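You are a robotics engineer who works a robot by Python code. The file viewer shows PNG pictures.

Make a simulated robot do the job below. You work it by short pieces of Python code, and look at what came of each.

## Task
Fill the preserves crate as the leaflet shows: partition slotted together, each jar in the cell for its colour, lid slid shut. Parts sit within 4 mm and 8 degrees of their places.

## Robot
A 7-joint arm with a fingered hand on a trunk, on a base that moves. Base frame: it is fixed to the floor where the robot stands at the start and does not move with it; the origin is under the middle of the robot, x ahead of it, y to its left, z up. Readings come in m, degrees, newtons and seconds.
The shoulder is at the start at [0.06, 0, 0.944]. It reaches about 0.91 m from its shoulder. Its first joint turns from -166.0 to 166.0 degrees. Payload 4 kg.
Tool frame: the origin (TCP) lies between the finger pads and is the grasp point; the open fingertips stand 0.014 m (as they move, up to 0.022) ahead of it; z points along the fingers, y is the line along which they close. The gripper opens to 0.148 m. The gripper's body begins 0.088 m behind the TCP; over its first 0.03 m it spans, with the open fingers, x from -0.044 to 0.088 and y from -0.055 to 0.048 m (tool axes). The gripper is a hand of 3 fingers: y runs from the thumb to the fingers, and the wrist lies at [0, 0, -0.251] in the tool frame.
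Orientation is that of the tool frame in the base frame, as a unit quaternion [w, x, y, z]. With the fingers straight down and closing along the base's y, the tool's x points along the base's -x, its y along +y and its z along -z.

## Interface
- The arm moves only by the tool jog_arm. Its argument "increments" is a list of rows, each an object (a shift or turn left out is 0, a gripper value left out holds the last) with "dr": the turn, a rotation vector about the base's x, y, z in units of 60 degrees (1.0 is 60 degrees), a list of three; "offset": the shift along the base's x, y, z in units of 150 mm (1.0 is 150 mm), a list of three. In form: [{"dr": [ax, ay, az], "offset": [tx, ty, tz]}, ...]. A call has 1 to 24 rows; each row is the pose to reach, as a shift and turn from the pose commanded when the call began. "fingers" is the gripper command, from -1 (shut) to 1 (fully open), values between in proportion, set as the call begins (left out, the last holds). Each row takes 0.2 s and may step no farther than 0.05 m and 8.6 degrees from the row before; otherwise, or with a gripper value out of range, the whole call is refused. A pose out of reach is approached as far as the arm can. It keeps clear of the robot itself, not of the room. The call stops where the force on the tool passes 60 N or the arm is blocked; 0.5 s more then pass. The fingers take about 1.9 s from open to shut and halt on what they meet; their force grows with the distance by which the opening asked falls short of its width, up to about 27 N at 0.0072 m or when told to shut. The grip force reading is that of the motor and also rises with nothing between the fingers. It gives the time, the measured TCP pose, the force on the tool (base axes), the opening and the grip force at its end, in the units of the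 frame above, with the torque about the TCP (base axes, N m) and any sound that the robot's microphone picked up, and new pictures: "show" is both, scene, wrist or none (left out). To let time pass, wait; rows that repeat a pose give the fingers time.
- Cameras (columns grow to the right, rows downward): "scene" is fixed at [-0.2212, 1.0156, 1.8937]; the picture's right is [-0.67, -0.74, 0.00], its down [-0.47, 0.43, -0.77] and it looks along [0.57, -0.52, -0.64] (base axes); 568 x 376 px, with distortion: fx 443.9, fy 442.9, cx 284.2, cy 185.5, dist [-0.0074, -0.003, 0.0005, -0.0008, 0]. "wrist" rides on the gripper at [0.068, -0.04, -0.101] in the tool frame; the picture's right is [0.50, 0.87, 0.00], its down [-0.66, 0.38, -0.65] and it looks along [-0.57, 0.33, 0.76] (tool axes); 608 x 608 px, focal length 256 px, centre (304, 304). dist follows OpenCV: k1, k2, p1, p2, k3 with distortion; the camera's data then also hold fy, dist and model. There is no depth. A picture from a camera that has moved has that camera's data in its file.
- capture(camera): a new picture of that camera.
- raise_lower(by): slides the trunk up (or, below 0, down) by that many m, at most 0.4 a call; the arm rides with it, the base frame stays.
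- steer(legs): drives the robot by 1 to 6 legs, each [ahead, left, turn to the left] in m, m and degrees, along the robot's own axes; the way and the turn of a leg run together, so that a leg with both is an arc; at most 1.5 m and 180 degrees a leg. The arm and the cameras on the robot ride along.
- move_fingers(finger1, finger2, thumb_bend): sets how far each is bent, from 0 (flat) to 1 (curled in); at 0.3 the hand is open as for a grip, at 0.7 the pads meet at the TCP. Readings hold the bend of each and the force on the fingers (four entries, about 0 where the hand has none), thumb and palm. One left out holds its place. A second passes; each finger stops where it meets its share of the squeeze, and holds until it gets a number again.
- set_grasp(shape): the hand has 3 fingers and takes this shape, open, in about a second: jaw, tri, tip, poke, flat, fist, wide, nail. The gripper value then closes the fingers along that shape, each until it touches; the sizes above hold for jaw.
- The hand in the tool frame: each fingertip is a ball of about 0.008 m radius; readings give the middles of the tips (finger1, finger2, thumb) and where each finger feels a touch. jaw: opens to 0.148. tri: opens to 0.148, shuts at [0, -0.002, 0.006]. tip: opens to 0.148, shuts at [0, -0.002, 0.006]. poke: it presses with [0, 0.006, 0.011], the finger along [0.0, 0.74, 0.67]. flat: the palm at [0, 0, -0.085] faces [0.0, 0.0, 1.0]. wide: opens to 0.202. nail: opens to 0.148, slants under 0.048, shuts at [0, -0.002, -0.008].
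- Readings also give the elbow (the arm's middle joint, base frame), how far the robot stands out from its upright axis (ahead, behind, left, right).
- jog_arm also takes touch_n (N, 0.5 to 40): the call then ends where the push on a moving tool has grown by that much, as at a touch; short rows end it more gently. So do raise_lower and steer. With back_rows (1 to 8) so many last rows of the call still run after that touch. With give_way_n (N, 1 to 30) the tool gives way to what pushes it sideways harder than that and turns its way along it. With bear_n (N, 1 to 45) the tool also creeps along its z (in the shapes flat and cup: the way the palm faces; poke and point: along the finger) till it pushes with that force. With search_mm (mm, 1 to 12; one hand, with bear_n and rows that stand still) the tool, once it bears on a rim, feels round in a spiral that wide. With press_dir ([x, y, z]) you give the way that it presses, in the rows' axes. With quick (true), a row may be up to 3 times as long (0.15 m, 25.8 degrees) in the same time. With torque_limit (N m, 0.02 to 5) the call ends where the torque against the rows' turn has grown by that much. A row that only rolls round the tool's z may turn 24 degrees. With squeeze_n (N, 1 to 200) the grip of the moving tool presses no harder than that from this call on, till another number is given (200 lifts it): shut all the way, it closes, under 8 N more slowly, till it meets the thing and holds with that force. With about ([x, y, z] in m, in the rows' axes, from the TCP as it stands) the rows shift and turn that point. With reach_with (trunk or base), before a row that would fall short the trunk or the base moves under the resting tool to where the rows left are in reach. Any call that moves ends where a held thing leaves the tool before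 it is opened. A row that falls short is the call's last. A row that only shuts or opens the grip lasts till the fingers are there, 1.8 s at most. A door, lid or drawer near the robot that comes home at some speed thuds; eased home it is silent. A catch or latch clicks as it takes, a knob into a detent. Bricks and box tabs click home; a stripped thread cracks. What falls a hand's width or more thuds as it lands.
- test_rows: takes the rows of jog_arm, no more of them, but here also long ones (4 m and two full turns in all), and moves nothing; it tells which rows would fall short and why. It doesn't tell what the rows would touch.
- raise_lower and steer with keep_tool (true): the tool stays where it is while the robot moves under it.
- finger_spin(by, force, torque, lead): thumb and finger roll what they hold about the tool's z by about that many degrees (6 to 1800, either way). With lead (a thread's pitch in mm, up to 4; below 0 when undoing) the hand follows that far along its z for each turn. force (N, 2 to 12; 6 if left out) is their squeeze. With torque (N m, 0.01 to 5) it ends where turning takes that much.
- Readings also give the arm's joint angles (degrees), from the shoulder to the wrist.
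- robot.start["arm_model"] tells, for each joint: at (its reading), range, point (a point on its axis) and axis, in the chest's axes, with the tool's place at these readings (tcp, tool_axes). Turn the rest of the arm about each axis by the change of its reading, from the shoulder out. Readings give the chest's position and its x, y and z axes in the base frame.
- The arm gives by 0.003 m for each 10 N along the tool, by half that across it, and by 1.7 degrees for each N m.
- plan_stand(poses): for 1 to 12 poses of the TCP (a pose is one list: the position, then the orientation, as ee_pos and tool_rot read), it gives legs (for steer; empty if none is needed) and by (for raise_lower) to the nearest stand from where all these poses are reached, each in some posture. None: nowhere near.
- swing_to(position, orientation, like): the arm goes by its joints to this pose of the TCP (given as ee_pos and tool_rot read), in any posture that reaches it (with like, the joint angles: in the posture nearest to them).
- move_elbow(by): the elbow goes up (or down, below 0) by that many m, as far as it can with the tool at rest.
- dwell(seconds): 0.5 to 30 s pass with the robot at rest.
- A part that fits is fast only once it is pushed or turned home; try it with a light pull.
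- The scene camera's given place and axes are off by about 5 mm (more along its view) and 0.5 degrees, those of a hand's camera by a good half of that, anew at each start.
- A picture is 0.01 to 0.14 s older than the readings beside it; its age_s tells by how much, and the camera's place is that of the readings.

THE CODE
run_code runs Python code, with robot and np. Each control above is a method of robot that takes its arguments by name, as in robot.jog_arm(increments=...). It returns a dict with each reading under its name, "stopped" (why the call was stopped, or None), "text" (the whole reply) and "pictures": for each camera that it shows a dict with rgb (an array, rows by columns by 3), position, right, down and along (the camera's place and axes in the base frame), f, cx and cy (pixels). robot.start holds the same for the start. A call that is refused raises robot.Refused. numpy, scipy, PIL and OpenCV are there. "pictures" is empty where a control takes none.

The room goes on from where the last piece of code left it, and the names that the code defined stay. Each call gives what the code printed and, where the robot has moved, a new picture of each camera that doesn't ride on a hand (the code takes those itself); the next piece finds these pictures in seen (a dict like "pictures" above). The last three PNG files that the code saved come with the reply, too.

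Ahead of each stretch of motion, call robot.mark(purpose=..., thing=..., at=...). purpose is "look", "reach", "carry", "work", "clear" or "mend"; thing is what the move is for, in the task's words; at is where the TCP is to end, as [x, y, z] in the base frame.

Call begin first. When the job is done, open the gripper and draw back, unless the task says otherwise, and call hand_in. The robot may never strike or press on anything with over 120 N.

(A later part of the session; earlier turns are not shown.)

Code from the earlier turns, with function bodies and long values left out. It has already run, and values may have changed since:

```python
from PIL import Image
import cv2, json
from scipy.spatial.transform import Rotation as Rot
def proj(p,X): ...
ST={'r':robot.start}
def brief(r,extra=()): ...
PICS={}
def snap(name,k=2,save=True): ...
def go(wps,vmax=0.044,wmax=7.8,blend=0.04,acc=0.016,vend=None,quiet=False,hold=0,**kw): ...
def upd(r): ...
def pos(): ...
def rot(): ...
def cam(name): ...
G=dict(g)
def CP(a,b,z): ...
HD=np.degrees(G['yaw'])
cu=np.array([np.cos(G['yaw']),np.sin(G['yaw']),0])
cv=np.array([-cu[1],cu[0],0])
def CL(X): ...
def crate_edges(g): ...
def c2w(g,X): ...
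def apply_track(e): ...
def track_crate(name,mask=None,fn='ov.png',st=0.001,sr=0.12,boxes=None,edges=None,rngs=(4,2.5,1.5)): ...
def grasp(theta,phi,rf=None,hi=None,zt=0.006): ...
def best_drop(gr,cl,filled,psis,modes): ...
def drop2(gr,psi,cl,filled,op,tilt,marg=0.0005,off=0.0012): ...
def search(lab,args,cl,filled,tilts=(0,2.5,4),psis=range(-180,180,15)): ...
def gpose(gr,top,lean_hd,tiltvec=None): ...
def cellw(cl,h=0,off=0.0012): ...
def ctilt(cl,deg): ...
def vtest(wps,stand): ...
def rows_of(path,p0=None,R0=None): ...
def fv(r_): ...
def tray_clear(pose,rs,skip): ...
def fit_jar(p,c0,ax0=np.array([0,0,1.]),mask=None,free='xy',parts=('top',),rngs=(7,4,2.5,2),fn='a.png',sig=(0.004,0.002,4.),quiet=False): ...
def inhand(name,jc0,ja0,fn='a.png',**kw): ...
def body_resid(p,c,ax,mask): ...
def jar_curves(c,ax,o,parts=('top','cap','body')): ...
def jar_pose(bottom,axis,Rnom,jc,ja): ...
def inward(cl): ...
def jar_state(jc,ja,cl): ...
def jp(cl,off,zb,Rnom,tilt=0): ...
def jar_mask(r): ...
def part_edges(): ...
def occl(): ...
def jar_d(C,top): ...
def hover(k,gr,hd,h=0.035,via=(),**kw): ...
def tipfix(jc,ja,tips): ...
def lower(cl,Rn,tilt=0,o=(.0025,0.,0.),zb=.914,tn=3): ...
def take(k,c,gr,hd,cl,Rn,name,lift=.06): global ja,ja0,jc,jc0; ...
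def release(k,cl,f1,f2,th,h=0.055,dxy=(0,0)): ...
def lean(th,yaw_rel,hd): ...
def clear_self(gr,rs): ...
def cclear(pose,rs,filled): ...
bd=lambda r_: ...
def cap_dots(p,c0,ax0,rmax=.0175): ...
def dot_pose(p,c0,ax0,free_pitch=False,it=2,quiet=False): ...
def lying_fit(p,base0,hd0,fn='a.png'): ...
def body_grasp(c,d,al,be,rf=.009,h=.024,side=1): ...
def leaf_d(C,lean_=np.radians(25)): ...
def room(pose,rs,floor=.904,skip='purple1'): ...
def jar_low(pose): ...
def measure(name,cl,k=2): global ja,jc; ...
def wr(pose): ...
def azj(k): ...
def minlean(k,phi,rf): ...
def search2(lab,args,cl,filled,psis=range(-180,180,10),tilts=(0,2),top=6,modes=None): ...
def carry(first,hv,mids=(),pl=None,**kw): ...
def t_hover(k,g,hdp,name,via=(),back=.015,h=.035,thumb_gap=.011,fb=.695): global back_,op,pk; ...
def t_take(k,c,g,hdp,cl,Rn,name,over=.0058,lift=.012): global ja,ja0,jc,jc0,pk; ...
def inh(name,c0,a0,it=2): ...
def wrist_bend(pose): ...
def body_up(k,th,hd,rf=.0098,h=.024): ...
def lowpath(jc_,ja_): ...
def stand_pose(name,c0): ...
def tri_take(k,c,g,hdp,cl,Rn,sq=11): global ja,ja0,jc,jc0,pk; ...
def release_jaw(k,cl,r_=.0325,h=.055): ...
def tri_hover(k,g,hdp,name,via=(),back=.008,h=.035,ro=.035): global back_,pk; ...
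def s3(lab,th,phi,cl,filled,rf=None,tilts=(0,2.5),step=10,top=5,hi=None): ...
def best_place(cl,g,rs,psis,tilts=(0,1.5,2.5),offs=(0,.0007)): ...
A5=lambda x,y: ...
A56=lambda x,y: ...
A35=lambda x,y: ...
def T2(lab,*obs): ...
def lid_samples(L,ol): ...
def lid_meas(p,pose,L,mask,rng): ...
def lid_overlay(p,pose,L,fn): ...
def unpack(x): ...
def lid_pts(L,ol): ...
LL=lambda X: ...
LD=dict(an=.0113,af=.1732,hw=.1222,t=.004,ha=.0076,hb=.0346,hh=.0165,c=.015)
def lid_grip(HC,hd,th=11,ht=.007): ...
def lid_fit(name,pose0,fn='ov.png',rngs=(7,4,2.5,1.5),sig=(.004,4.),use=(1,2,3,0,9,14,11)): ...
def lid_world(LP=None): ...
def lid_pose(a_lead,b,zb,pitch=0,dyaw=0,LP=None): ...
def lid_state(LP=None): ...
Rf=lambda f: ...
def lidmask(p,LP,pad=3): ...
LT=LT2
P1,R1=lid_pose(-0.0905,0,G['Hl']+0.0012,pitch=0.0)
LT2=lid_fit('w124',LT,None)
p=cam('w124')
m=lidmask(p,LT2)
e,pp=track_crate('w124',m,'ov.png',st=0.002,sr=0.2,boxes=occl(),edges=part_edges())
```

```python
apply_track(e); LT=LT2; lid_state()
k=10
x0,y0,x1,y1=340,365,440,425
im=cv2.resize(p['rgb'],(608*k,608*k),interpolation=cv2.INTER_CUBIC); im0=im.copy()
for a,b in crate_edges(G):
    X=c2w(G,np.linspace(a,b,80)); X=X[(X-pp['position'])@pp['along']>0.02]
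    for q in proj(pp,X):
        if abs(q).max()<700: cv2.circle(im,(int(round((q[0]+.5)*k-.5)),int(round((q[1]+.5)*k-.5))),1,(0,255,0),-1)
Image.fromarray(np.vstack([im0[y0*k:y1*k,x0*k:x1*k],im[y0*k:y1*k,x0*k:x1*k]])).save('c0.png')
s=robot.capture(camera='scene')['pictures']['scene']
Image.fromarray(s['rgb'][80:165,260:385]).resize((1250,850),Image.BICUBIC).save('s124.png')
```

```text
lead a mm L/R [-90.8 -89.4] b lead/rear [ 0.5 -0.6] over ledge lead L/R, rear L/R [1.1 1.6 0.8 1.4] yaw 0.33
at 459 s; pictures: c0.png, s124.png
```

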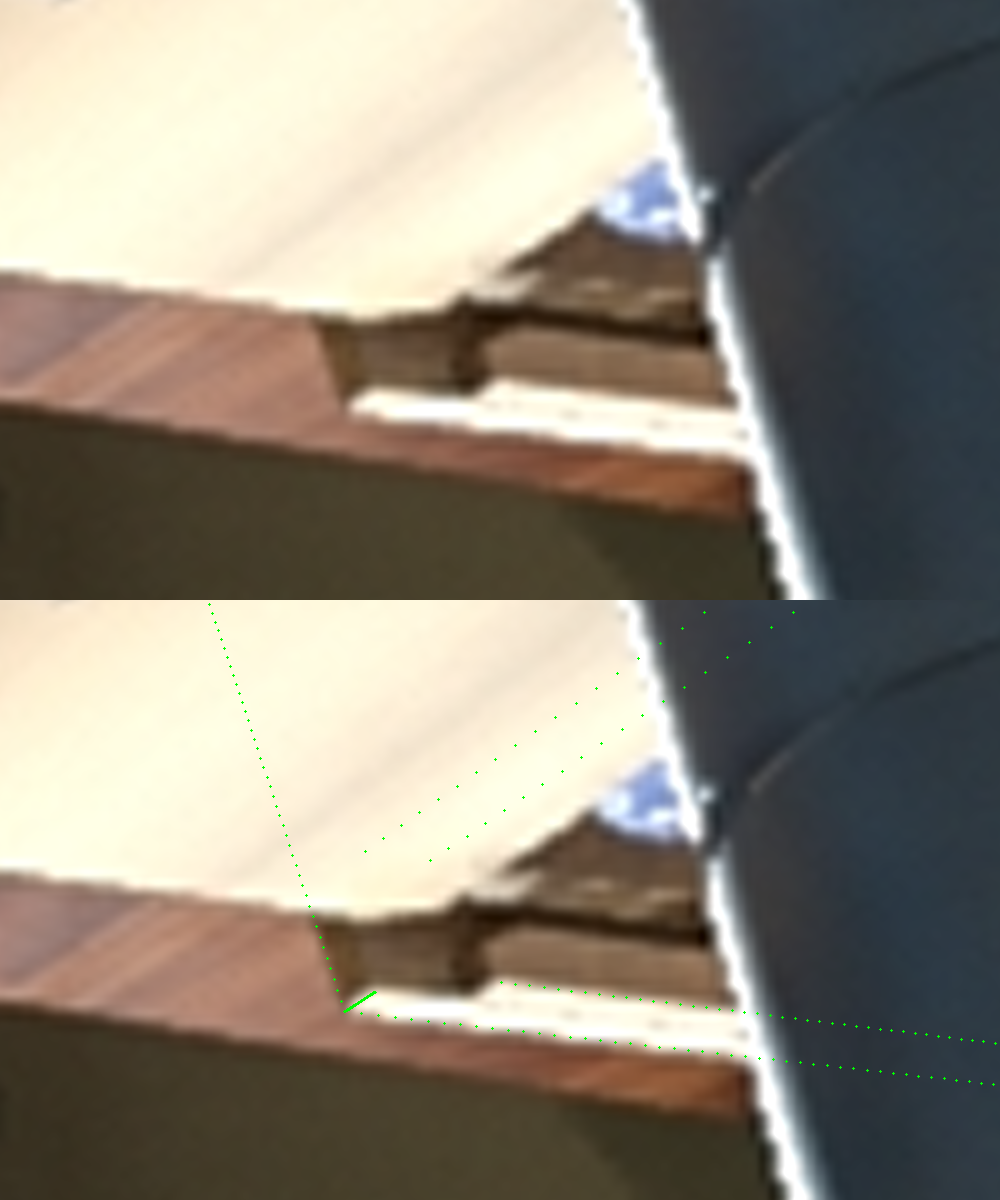

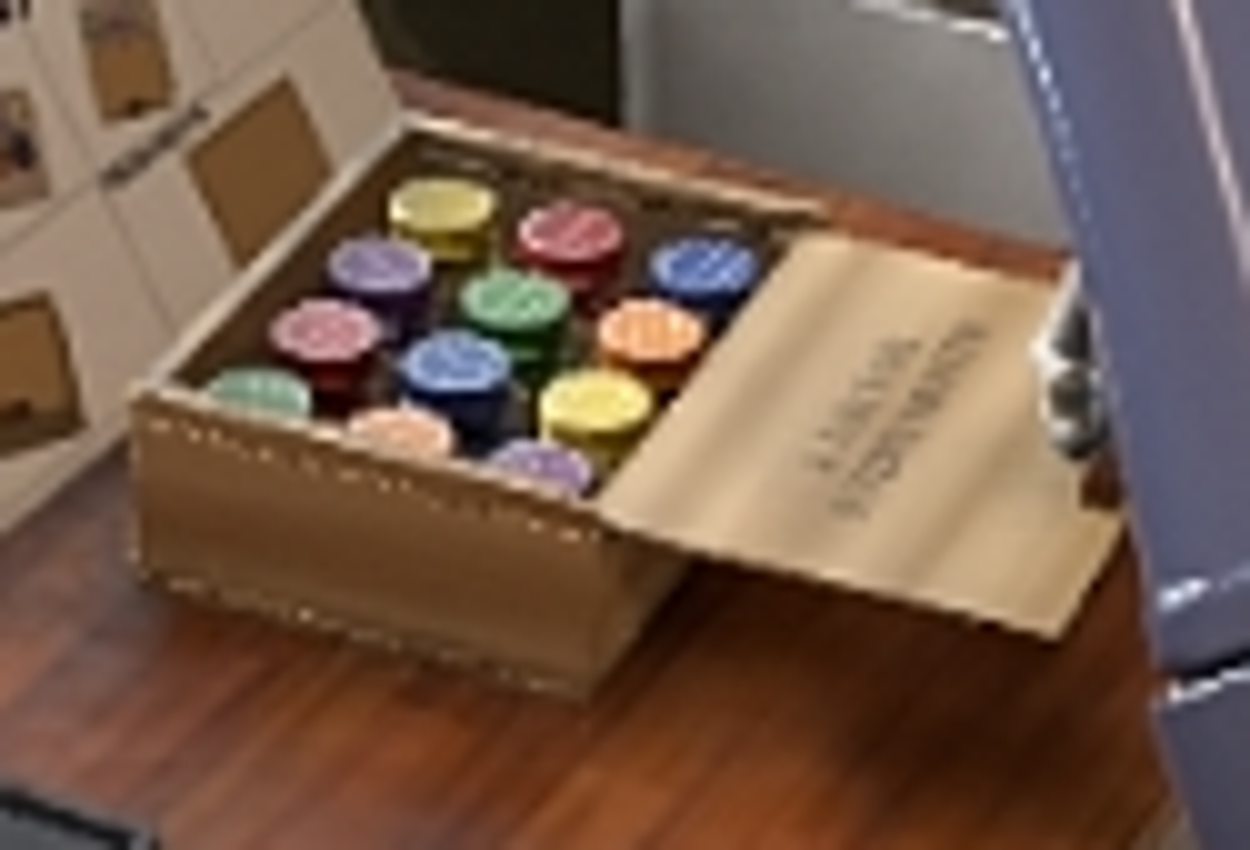

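```python
Pend,_=lid_pose(0.0878,0,G['Hl']+0.0008)
robot.mark(purpose='work',thing='lid',at=[float(x) for x in Pend])
P2,R2=lid_pose(-0.040,0,G['Hl']+0.0009,pitch=0.0,dyaw=0.1)
r=go([(P2,R2)],vmax=0.005,acc=0.003,vend=0.004,touch_n=4)
lid_state()
def look(name,fn='ov.png'):
    global p,e,pp,LT2
    snap(name,save=False); LT2=lid_fit(name,LT,None); lid_state(LT2)
    p=cam(name); m=lidmask(p,LT2); e,pp=track_crate(name,m,fn,st=0.002,sr=0.2,boxes=occl(),edges=part_edges())
    s=robot.capture(camera='scene')['pictures']['scene']
    Image.fromarray(s['rgb'][80:165,260:385]).resize((1250,850),Image.BICUBIC).save('s.png')
look('w125')
```

```text
t 461.6 stop None pos [0.6719, -0.2039, 1.0061] uv [ 0.5802 -0.3955] q [0.047, 0.565, 0.821, 0.065] F [0.4, -0.9, -1.3] T [-0.01, 0.1, 0.04] gap 0.0129 grip 22.2 j [30.4, 45.3, -46.8, 84.4, 44.8, 65.1, -91.5]
  err mm [-0.9047 -0.4167  1.2937]
  lead a mm L/R [-41.8 -40.3] b lead/rear [ 0.7 -0.4] over ledge lead L/R, rear L/R [2.  1.7 2.4 2.1] yaw 0.34
lid fit [-0.  0.  0.] [-0.1  -0.04  0.06] {0: (0.1, 0.1, 34), 1: (-0.0, 0.1, 20), 2: (-0.0, 0.0, 6), 3: (0.0, 0.1, 24), 9: (-1.0, 1.0, 3), 11: (-0.7, 0.7, 4), 14: (0.3, 0.3, 4)}
  lead a mm L/R [-41.6 -40.4] b lead/rear [ 0.5 -0.4] over ledge lead L/R, rear L/R [2.3 2.  2.3 2.1] yaw 0.28
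w125 hand is off from reading by (a,b,z) mm [ 1.09 -0.37 -0.74] deg [ 0.05  0.01 -0.05] n 97 res {36: -0.0, 5: -0.1, 6: 0.0, 37: 0.0, 8: 0.5, 12: -0.3, 13: 0.3}
at 462 s; pictures: scene, ov.png, s.png
```

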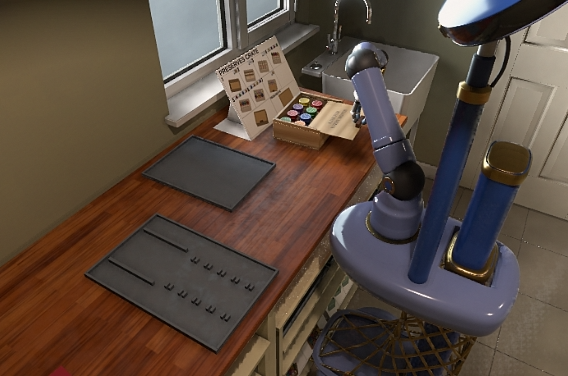

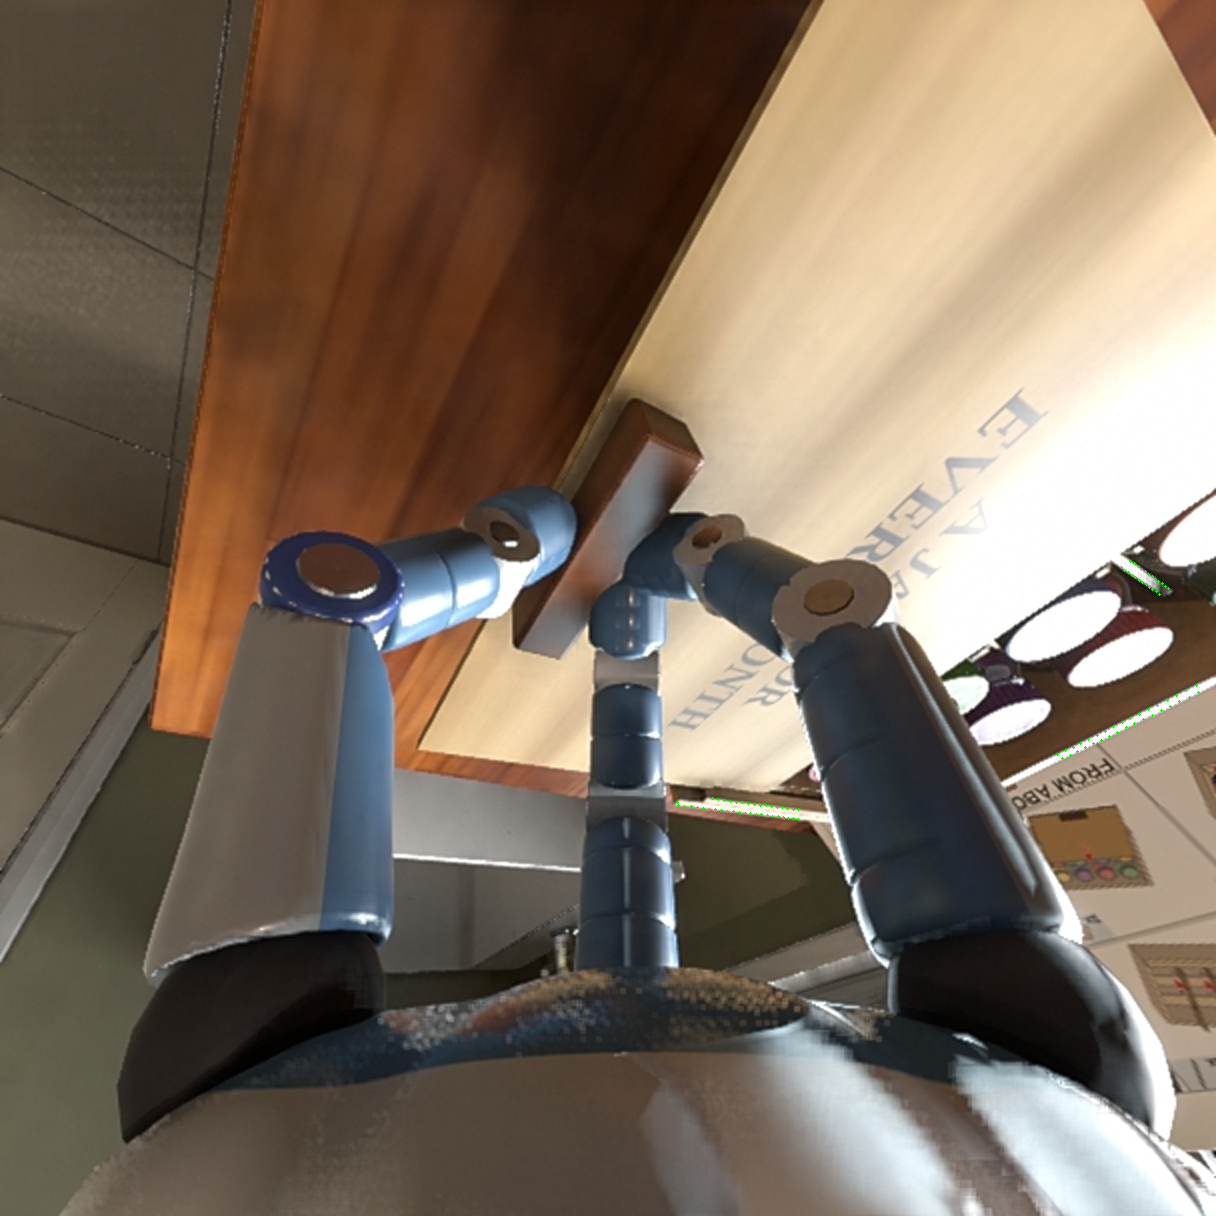

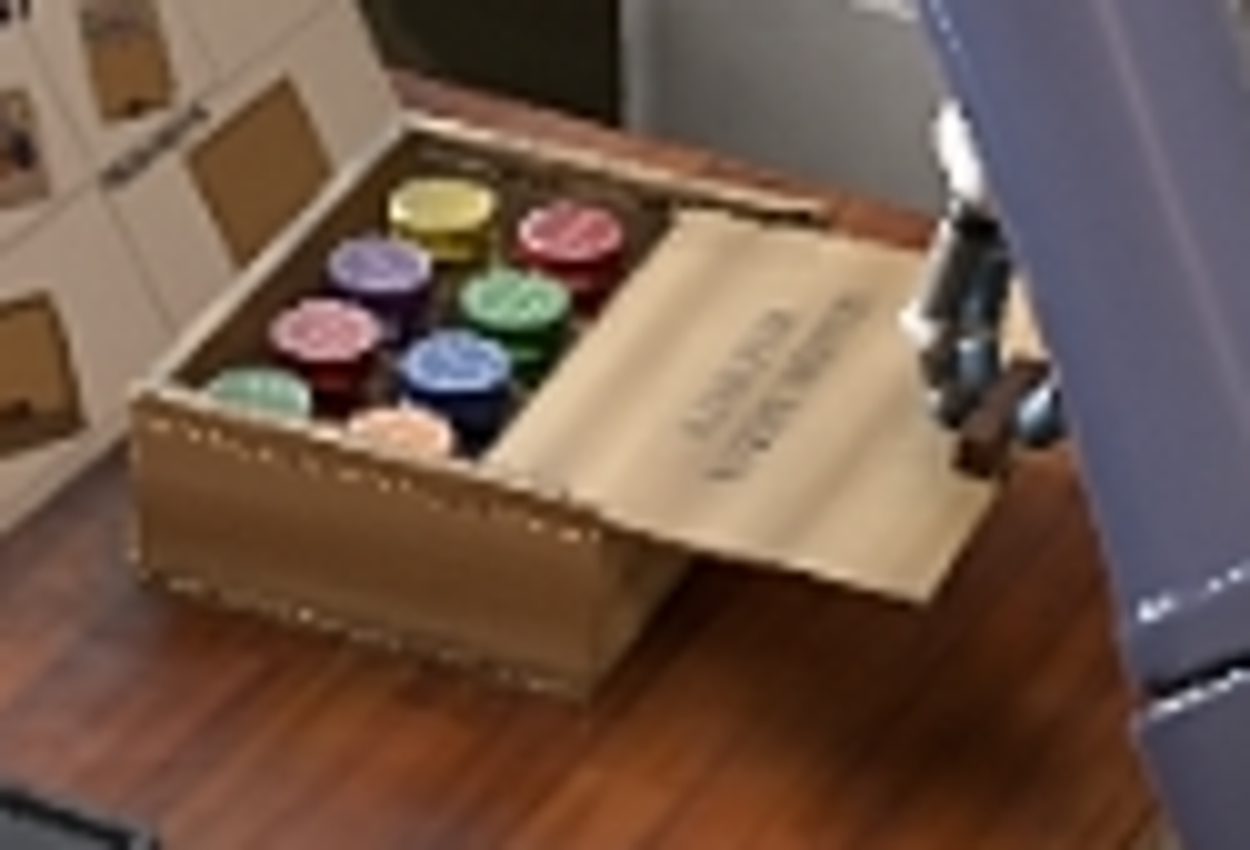

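```python
apply_track(e); LT=LT2; lid_state()
t0,R0=ST['best']
Pa,Ra=lid_pose(0.080,0,G['Hl']+0.0009,dyaw=0.1)
Pb,Rb=lid_pose(0.0895,0,G['Hl']+0.0009,dyaw=0.1)
fr=np.r_[0.004,0.011+np.arange(14)*0.0073]; L=np.linalg.norm(Pa-t0); fr=np.r_[fr,L-0.0085,L-0.0035,L]/L
print(np.diff(np.r_[0,fr])*L*1000)
path=[(t0+f*(Pa-t0),Rot.from_rotvec(f*(Ra*R0.inv()).as_rotvec())*R0) for f in fr]+[(Pa+f*(Pb-Pa),Rb) for f in (.26,.48,.67,.84,1)]
print(len(path))
r=upd(robot.jog_arm(increments=rows_of(path),touch_n=4)); brief(r); print(r['text'][:500]); lid_state()
look('w126')
```

```text
lead a mm L/R [-40.4 -39.4] b lead/rear [-0.  -0.8] over ledge lead L/R, rear L/R [1.6 1.2 1.7 1.2] yaw 0.22
[4.     7.     7.3    7.3    7.3    7.3    7.3    7.3    7.3    7.3
 7.3    7.3    7.3    7.3    7.3    5.4985 5.     3.5   ]
23
t 467.8 stop None pos [0.7907, -0.1574, 1.0053] uv [ 0.7074 -0.3866] q [0.046, 0.565, 0.821, 0.064] F [-2.7, -1.5, -0.7] T [-0.05, 0.06, 0.0] gap 0.0131 grip 22.2 j [27.4, 56.0, -44.6, 61.9, 46.0, 72.1, -73.7]
time: 467.8
ee_pos: [0.7907, -0.1574, 1.0053]
tool_rot: [0.046, 0.565, 0.821, 0.064]
force: [-2.7, -1.5, -0.7]
wrist_torque: [-0.05, 0.06, 0.0]
finger_gap: 0.0131
grip_force: 22.2
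shape: jaw
bend: [0.7, 0.71, 0.63]
finger forces: [0.1, 0.1, 0.0, 0.0, 23.8, 0.0]
fingertips: [[0.0061, 0.0053, 0.0051], [-0.004, 0.0048, 0.0071], [0.0007, -0.0211, 0.0063]]
touch: [-, -, [0.0004, -0.0154, 0.0069]]
joint angles: [27.4, 56.0, -44.6, 61.9, 46.0, 72.1, -73.7]
elbow: [0.5322, 0.0616, 1.307]
joints allow a 
  lead a mm L/R [86.7 87.6] b lead/rear [ 0.3 -0.4] over ledge lead L/R, rear L/R [0.9 0.4 1.2 0.7] yaw 0.2
lid fit [-0.  -0.1  0.4] [-0.06  0.19  0.25] {0: (-0.0, 0.1, 34), 1: (-0.1, 0.1, 19), 2: (-0.0, 0.0, 7), 3: (0.0, 0.1, 24), 9: (-0.5, 0.7, 4), 11: (-1.3, 1.3, 4), 14: (0.1, 0.1, 4)}
  lead a mm L/R [87.1 87.1] b lead/rear [-0.3 -0.3] over ledge lead L/R, rear L/R [ 1.2 -0.3  1.3 -0.2] yaw -0.01
w126 hand is off from reading by (a,b,z) mm [ 0.47  0.73 -0.29] deg [-0.08 -0.01  0.05] n 101 res {13: 0.1, 12: -0.0, 5: 0.0, 6: -0.0}
at 468 s; pictures: scene, ov.png, s.png
```

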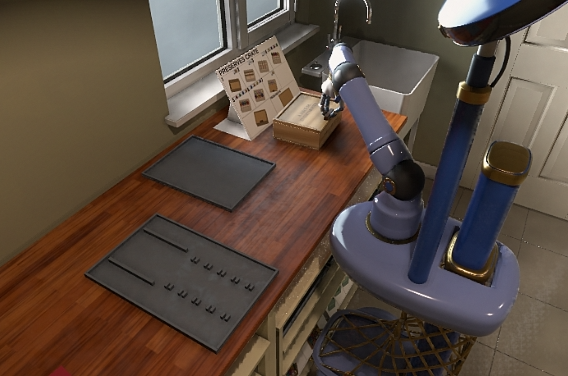

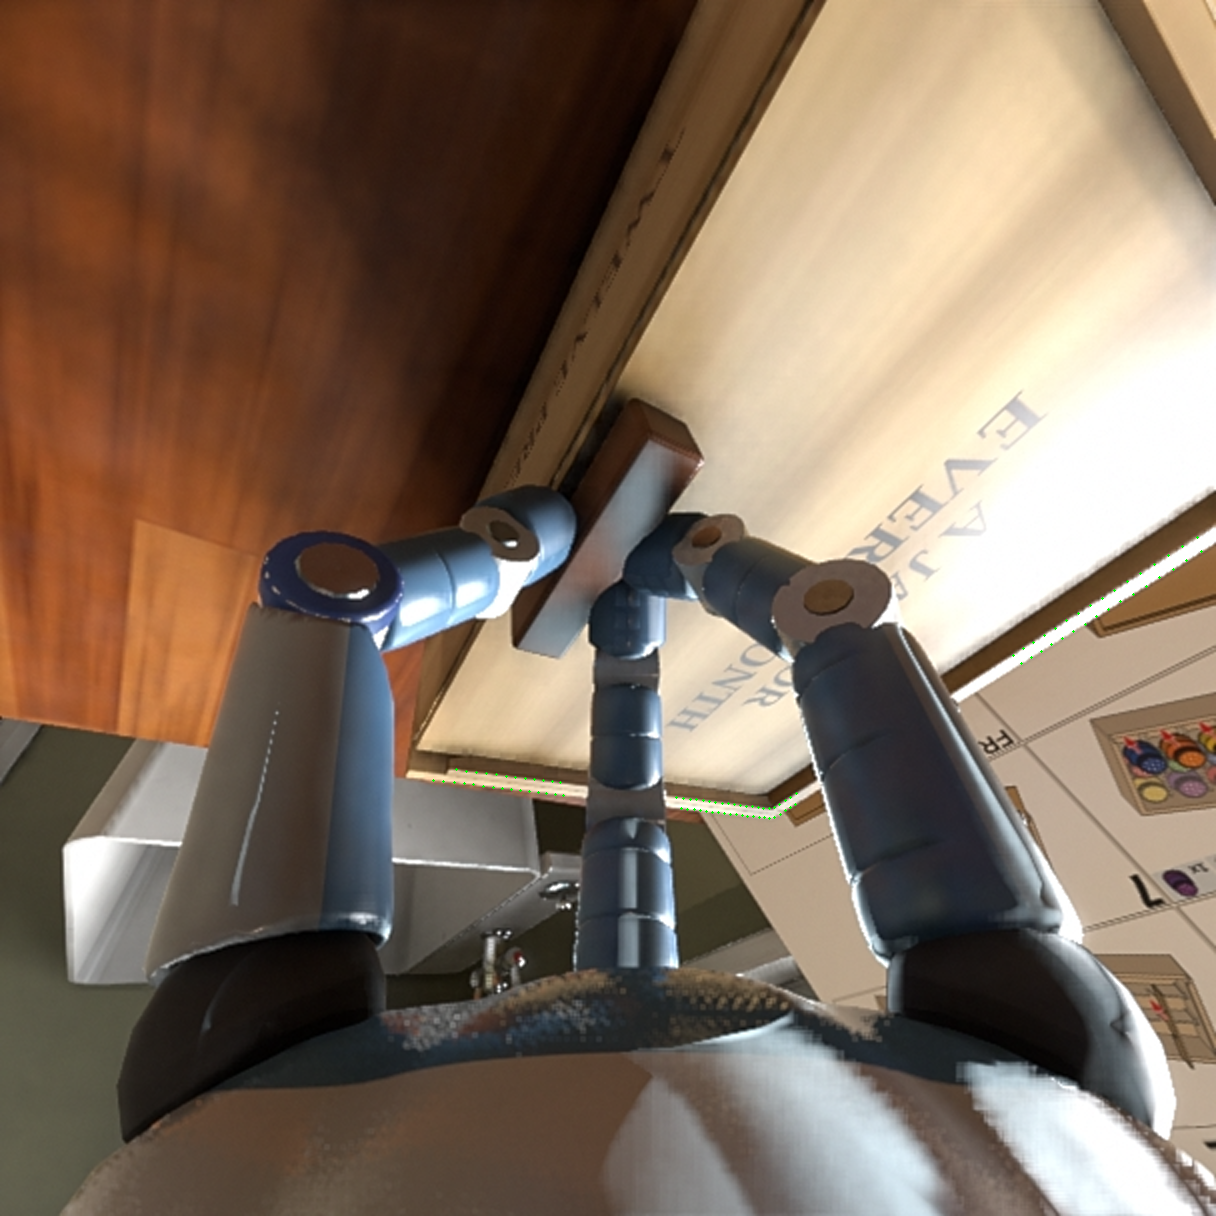

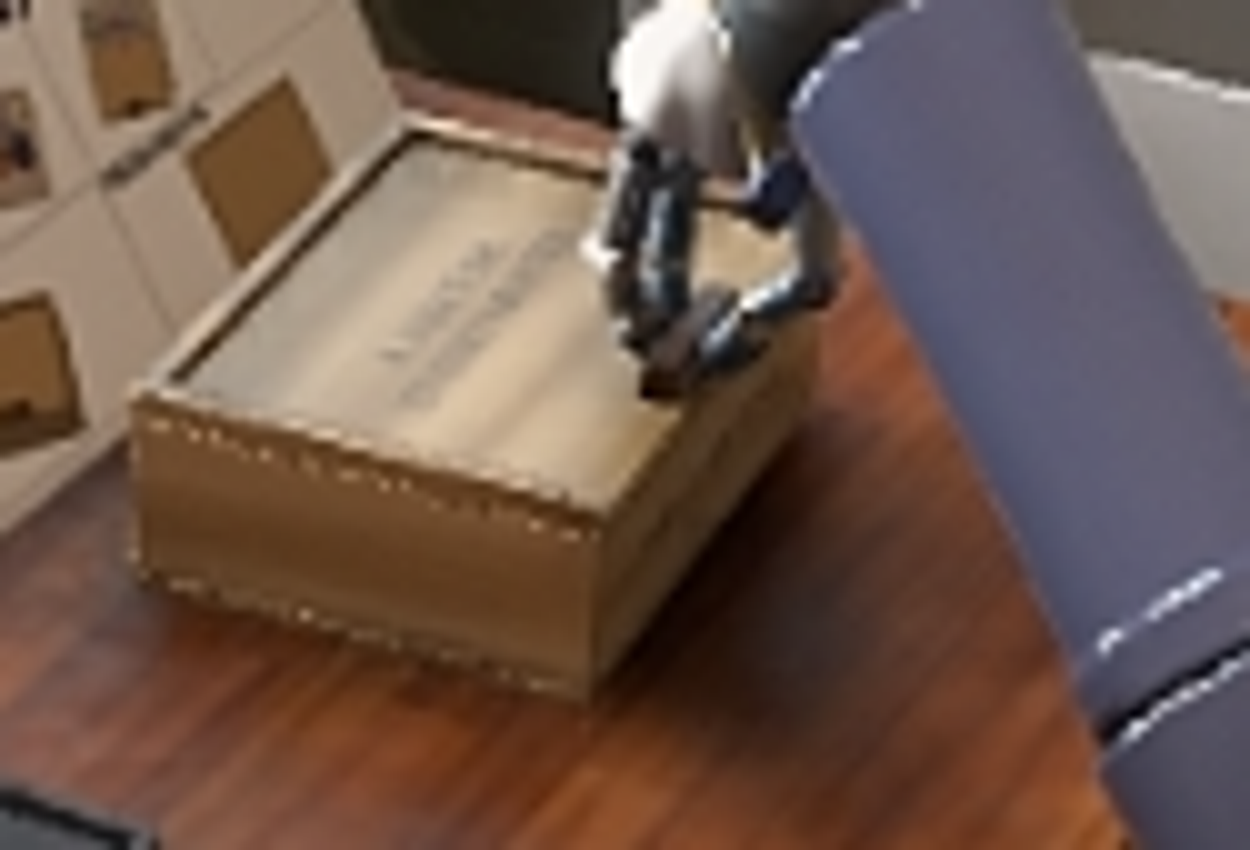

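```python
apply_track(e); LT=LT2; lid_state()
t,R=ST['best']
for tip in ST['r']['fingertips']:
    print(np.round(CL(t+R.apply(tip)),4), 'ball bottom over lid top mm', round(((t+R.apply(tip))[2]-.008-(G['Hl']+.0045))*1000,1))
print('tool axes',R.apply(np.eye(3))@np.array([cu,cv,[0,0,1]]).T)
# tip depth against radius, from earlier readings
D=sorted({(round(float(-q['r']['fingertips'][2][1]),3),round(float(q['r']['fingertips'][2][2]),4)) for q in PICS.values() if q['r'].get('shape')=='jaw' and q['r'].get('grip_force',99)<2})
print(D)
k=10; x0,y0,x1,y1=185,350,300,405
im=cv2.resize(p['rgb'],(608*k,608*k),interpolation=cv2.INTER_CUBIC)
Image.fromarray(np.vstack([im[y0*k:y1*k,x0*k:x1*k],im[360*k:415*k,320*k:435*k]])).save('c0.png')
```

```text
lead a mm L/R [87.5 87.7] b lead/rear [0.5 0.4] over ledge lead L/R, rear L/R [ 0.7 -0.4  0.8 -0.3] yaw 0.04
[-0.0718  0.0058  1.0005] ball bottom over lid top mm 3.2
[-0.0721 -0.0043  0.9985] ball bottom over lid top mm 1.2
[-0.0977  0.0006  0.9951] ball bottom over lid top mm -2.2
tool axes [[ 0.0106  0.9999 -0.0055]
 [ 0.9873 -0.0096  0.1584]
 [ 0.1584 -0.0071 -0.9874]]
[(0.018, 0.0056), (0.018, 0.0065), (0.019, 0.0064), (0.022, 0.0061), (0.023, 0.0056), (0.027, 0.0059), (0.027, 0.0078), (0.031, 0.0063), (0.032, 0.0058), (0.033, 0.005), (0.034, 0.0053), (0.034, 0.006), (0.035, 0.0055), (0.035, 0.006), (0.035, 0.0062), (0.036, 0.0056), (0.036, 0.006), (0.036, 0.0061), (0.036, 0.0065), (0.037, 0.0062), (0.038, 0.0056), (0.082, 0.0062)]
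at 468 s; pictures: c0.png
```

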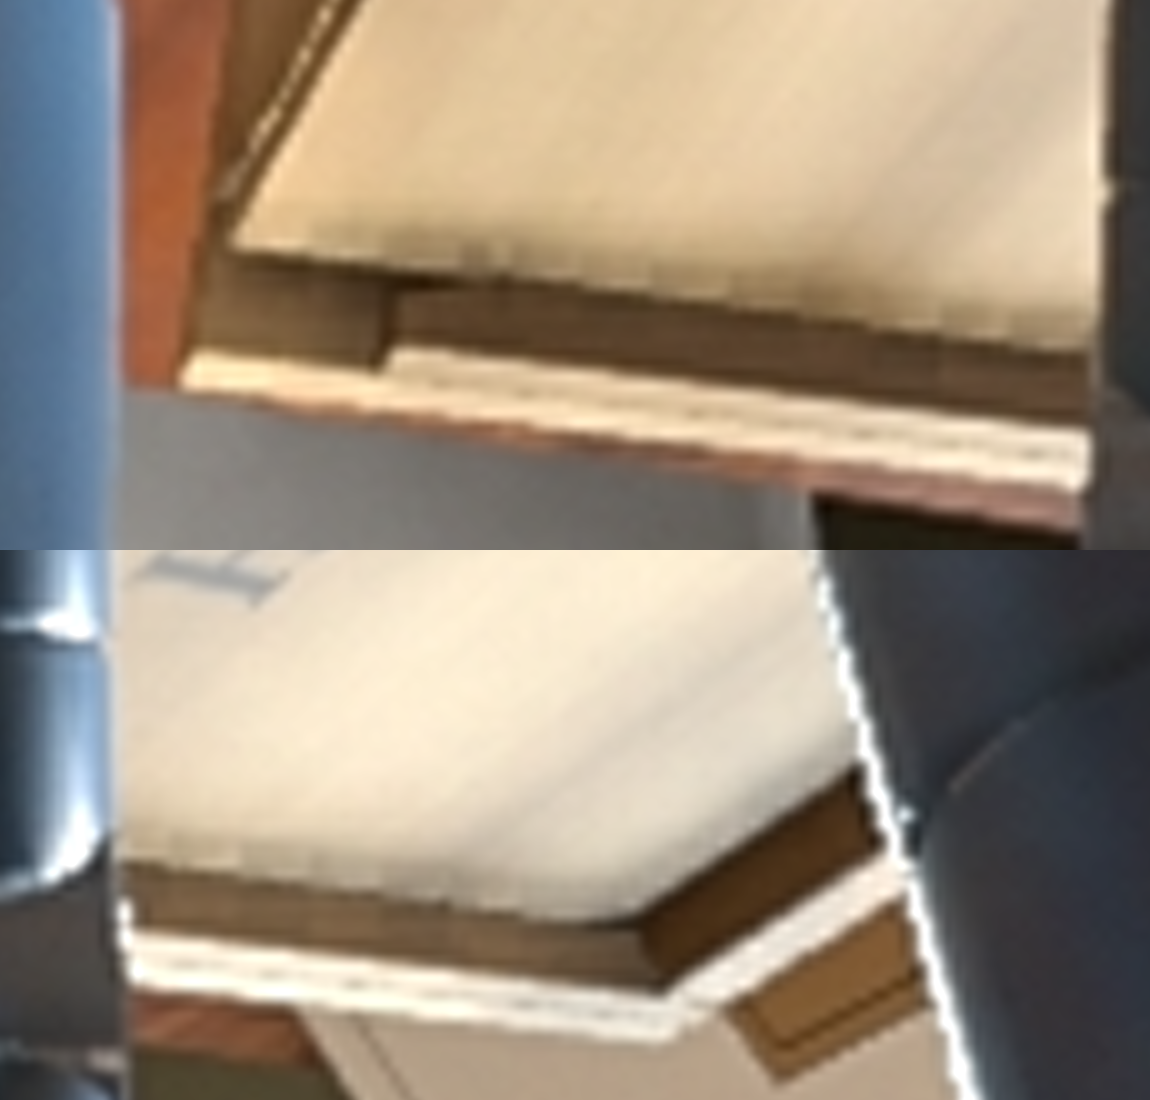

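```python
t0,R0=ST['best']
zs=[0.001,0.0015,0.002,0.005,0.013,0.026,0.04,0.05]
Pc=t0+[0,0,zs[-1]]
robot.mark(purpose='clear',thing='lid',at=[float(x) for x in Pc])
r=upd(robot.jog_arm(increments=rows_of([(t0+[0,0,z],R0) for z in zs]),fingers=fv(0.032))); brief(r); print(r['text'][-300:])
p=snap('w127')
s=robot.capture(camera='scene')['pictures']['scene']
Image.fromarray(s['rgb'][80:165,260:385]).resize((1250,850),Image.BICUBIC).save('s.png')
```

```text
t 471.1 stop None pos [0.7925, -0.1571, 1.0537] uv [ 0.7093 -0.3869] q [0.048, 0.569, 0.819, 0.064] F [-0.3, -0.4, -1.4] T [0.0, 0.02, 0.0] gap 0.0497 grip 0.0 j [28.2, 53.3, -45.2, 57.3, 43.7, 77.8, -70.3]
about the tool's z of: [250.0, -110.0]
trunk travel left (down, up): [-0.576, 0.014]
robot x, y, heading: [0.1903, 0.1223, 16.9]
stands out: [0.534, 0.323, 0.34, 0.507]
chest position: [0.1898, 0.1236, 1.1412]
chest axes: [[0.9564, 0.2919, -0.0001], [-0.2919, 0.9564, 0.0001], [0.0002, -0.0001, 1.0]]
at 471 s; pictures: scene, w127.png, s.png
```

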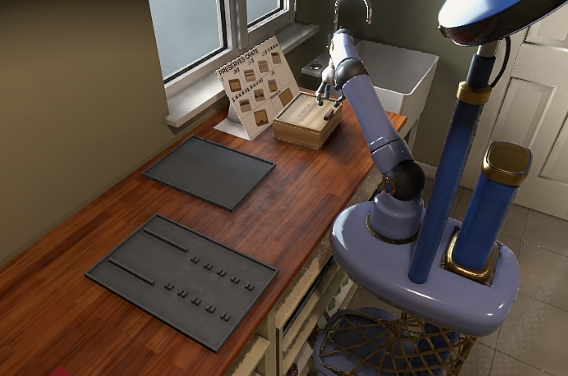

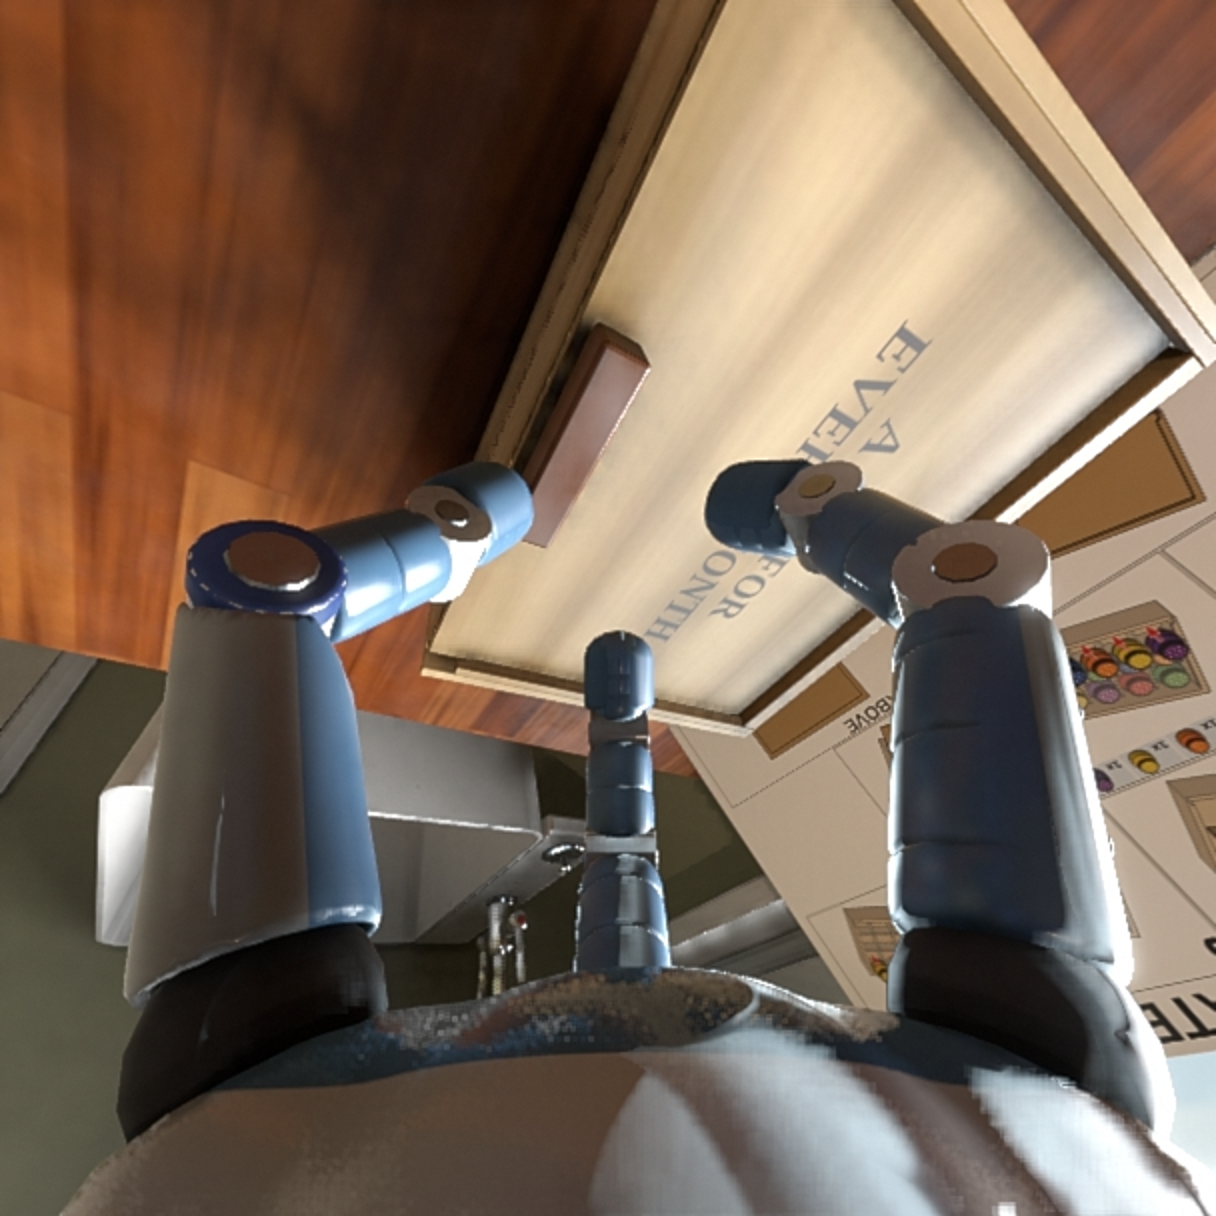

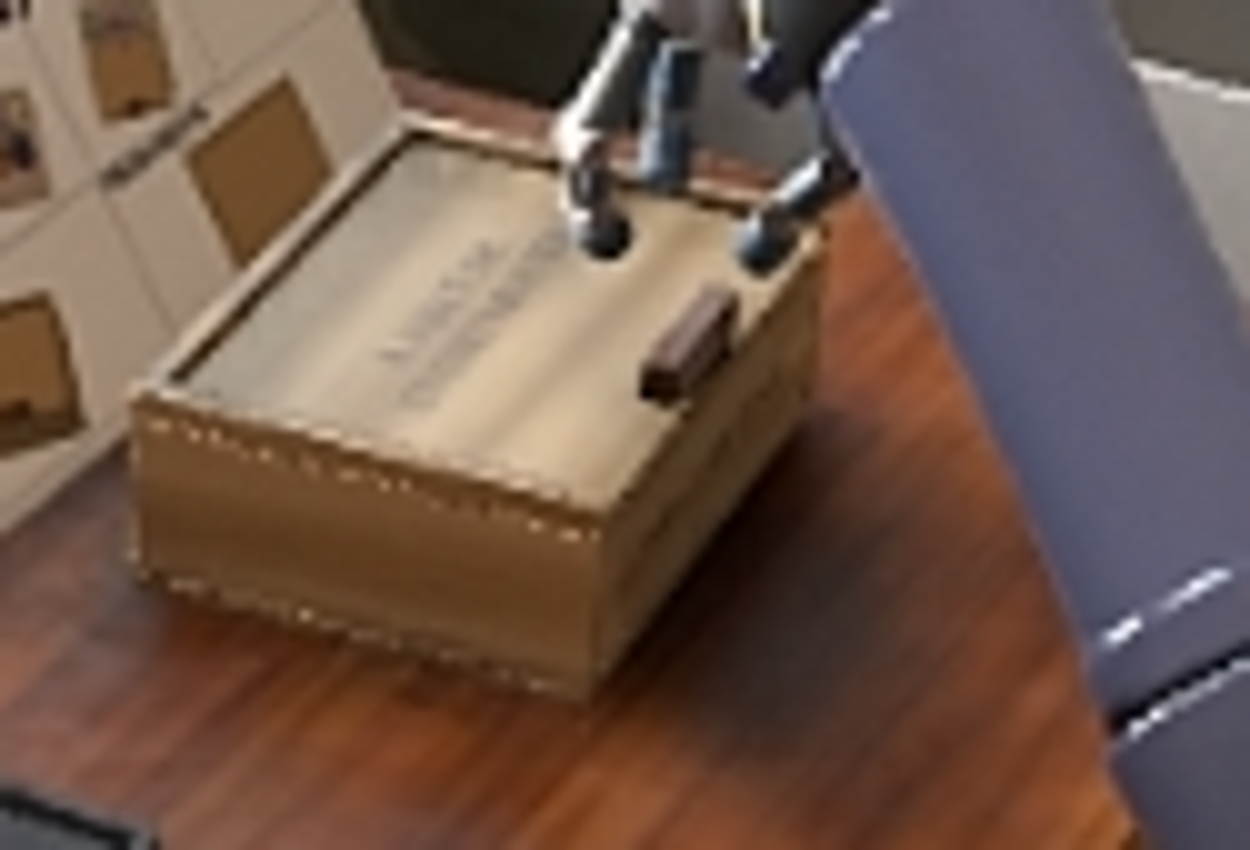

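```python
p=cam('w127')
lidbox=np.array([[[-.097,-.122,G['Hl']],[.0878,.122,G['Hl']+.004]]])
e,pp=track_crate('w127',None,'ov.png',st=0.002,sr=0.2,boxes=lidbox,edges=crate_edges(G))
apply_track(e)
t,R=ST['best']; Rw=Rot.from_euler('z',HD,degrees=True); o=CP(.0878,0,G['Hl'])-Rw.apply([LD['af'],0,-LD['t']])
L0=(R.inv().apply(o-t),R.inv()*Rw)
L1=lid_fit('w127',L0,'ov2.png',rngs=(3,2,1.5),sig=(.002,.3),use=(3,9,14,11,0))
lid_state(L1)
k=8
im=cv2.resize(p['rgb'],(608*k,608*k),interpolation=cv2.INTER_CUBIC)
Image.fromarray(np.vstack([np.hstack([im[290*k:350*k,195*k:270*k],im[140*k:200*k,533*k:608*k]]),np.hstack([im[0:60*k,310*k:385*k],im[325*k:385*k,330*k:405*k]])])).save('c0.png')
```

```text
w127 hand is off from reading by (a,b,z) mm [-1.64  0.37 -0.51] deg [ 0.13 -0.26  0.13] n 229 res {0: -0.4, 1: 0.6, 5: -0.1, 6: -0.4, 8: 1.5, 9: 0.1, 10: -0.2, 12: 0.3, 13: 0.4}
lid fit [-0.3 -1.8  1.4] [-0.01  0.03  0.09] {0: (-0.2, 0.2, 29), 3: (0.0, 0.1, 26), 9: (0.1, 0.1, 16), 11: (-1.4, 1.4, 1), 14: (0.0, 0.1, 4)}
  lead a mm L/R [86.4 86.1] b lead/rear [-0.5 -0.3] over ledge lead L/R, rear L/R [-1.6 -1.8 -1.6 -1.8] yaw -0.08
at 471 s; pictures: ov.png, ov2.png, c0.png
```

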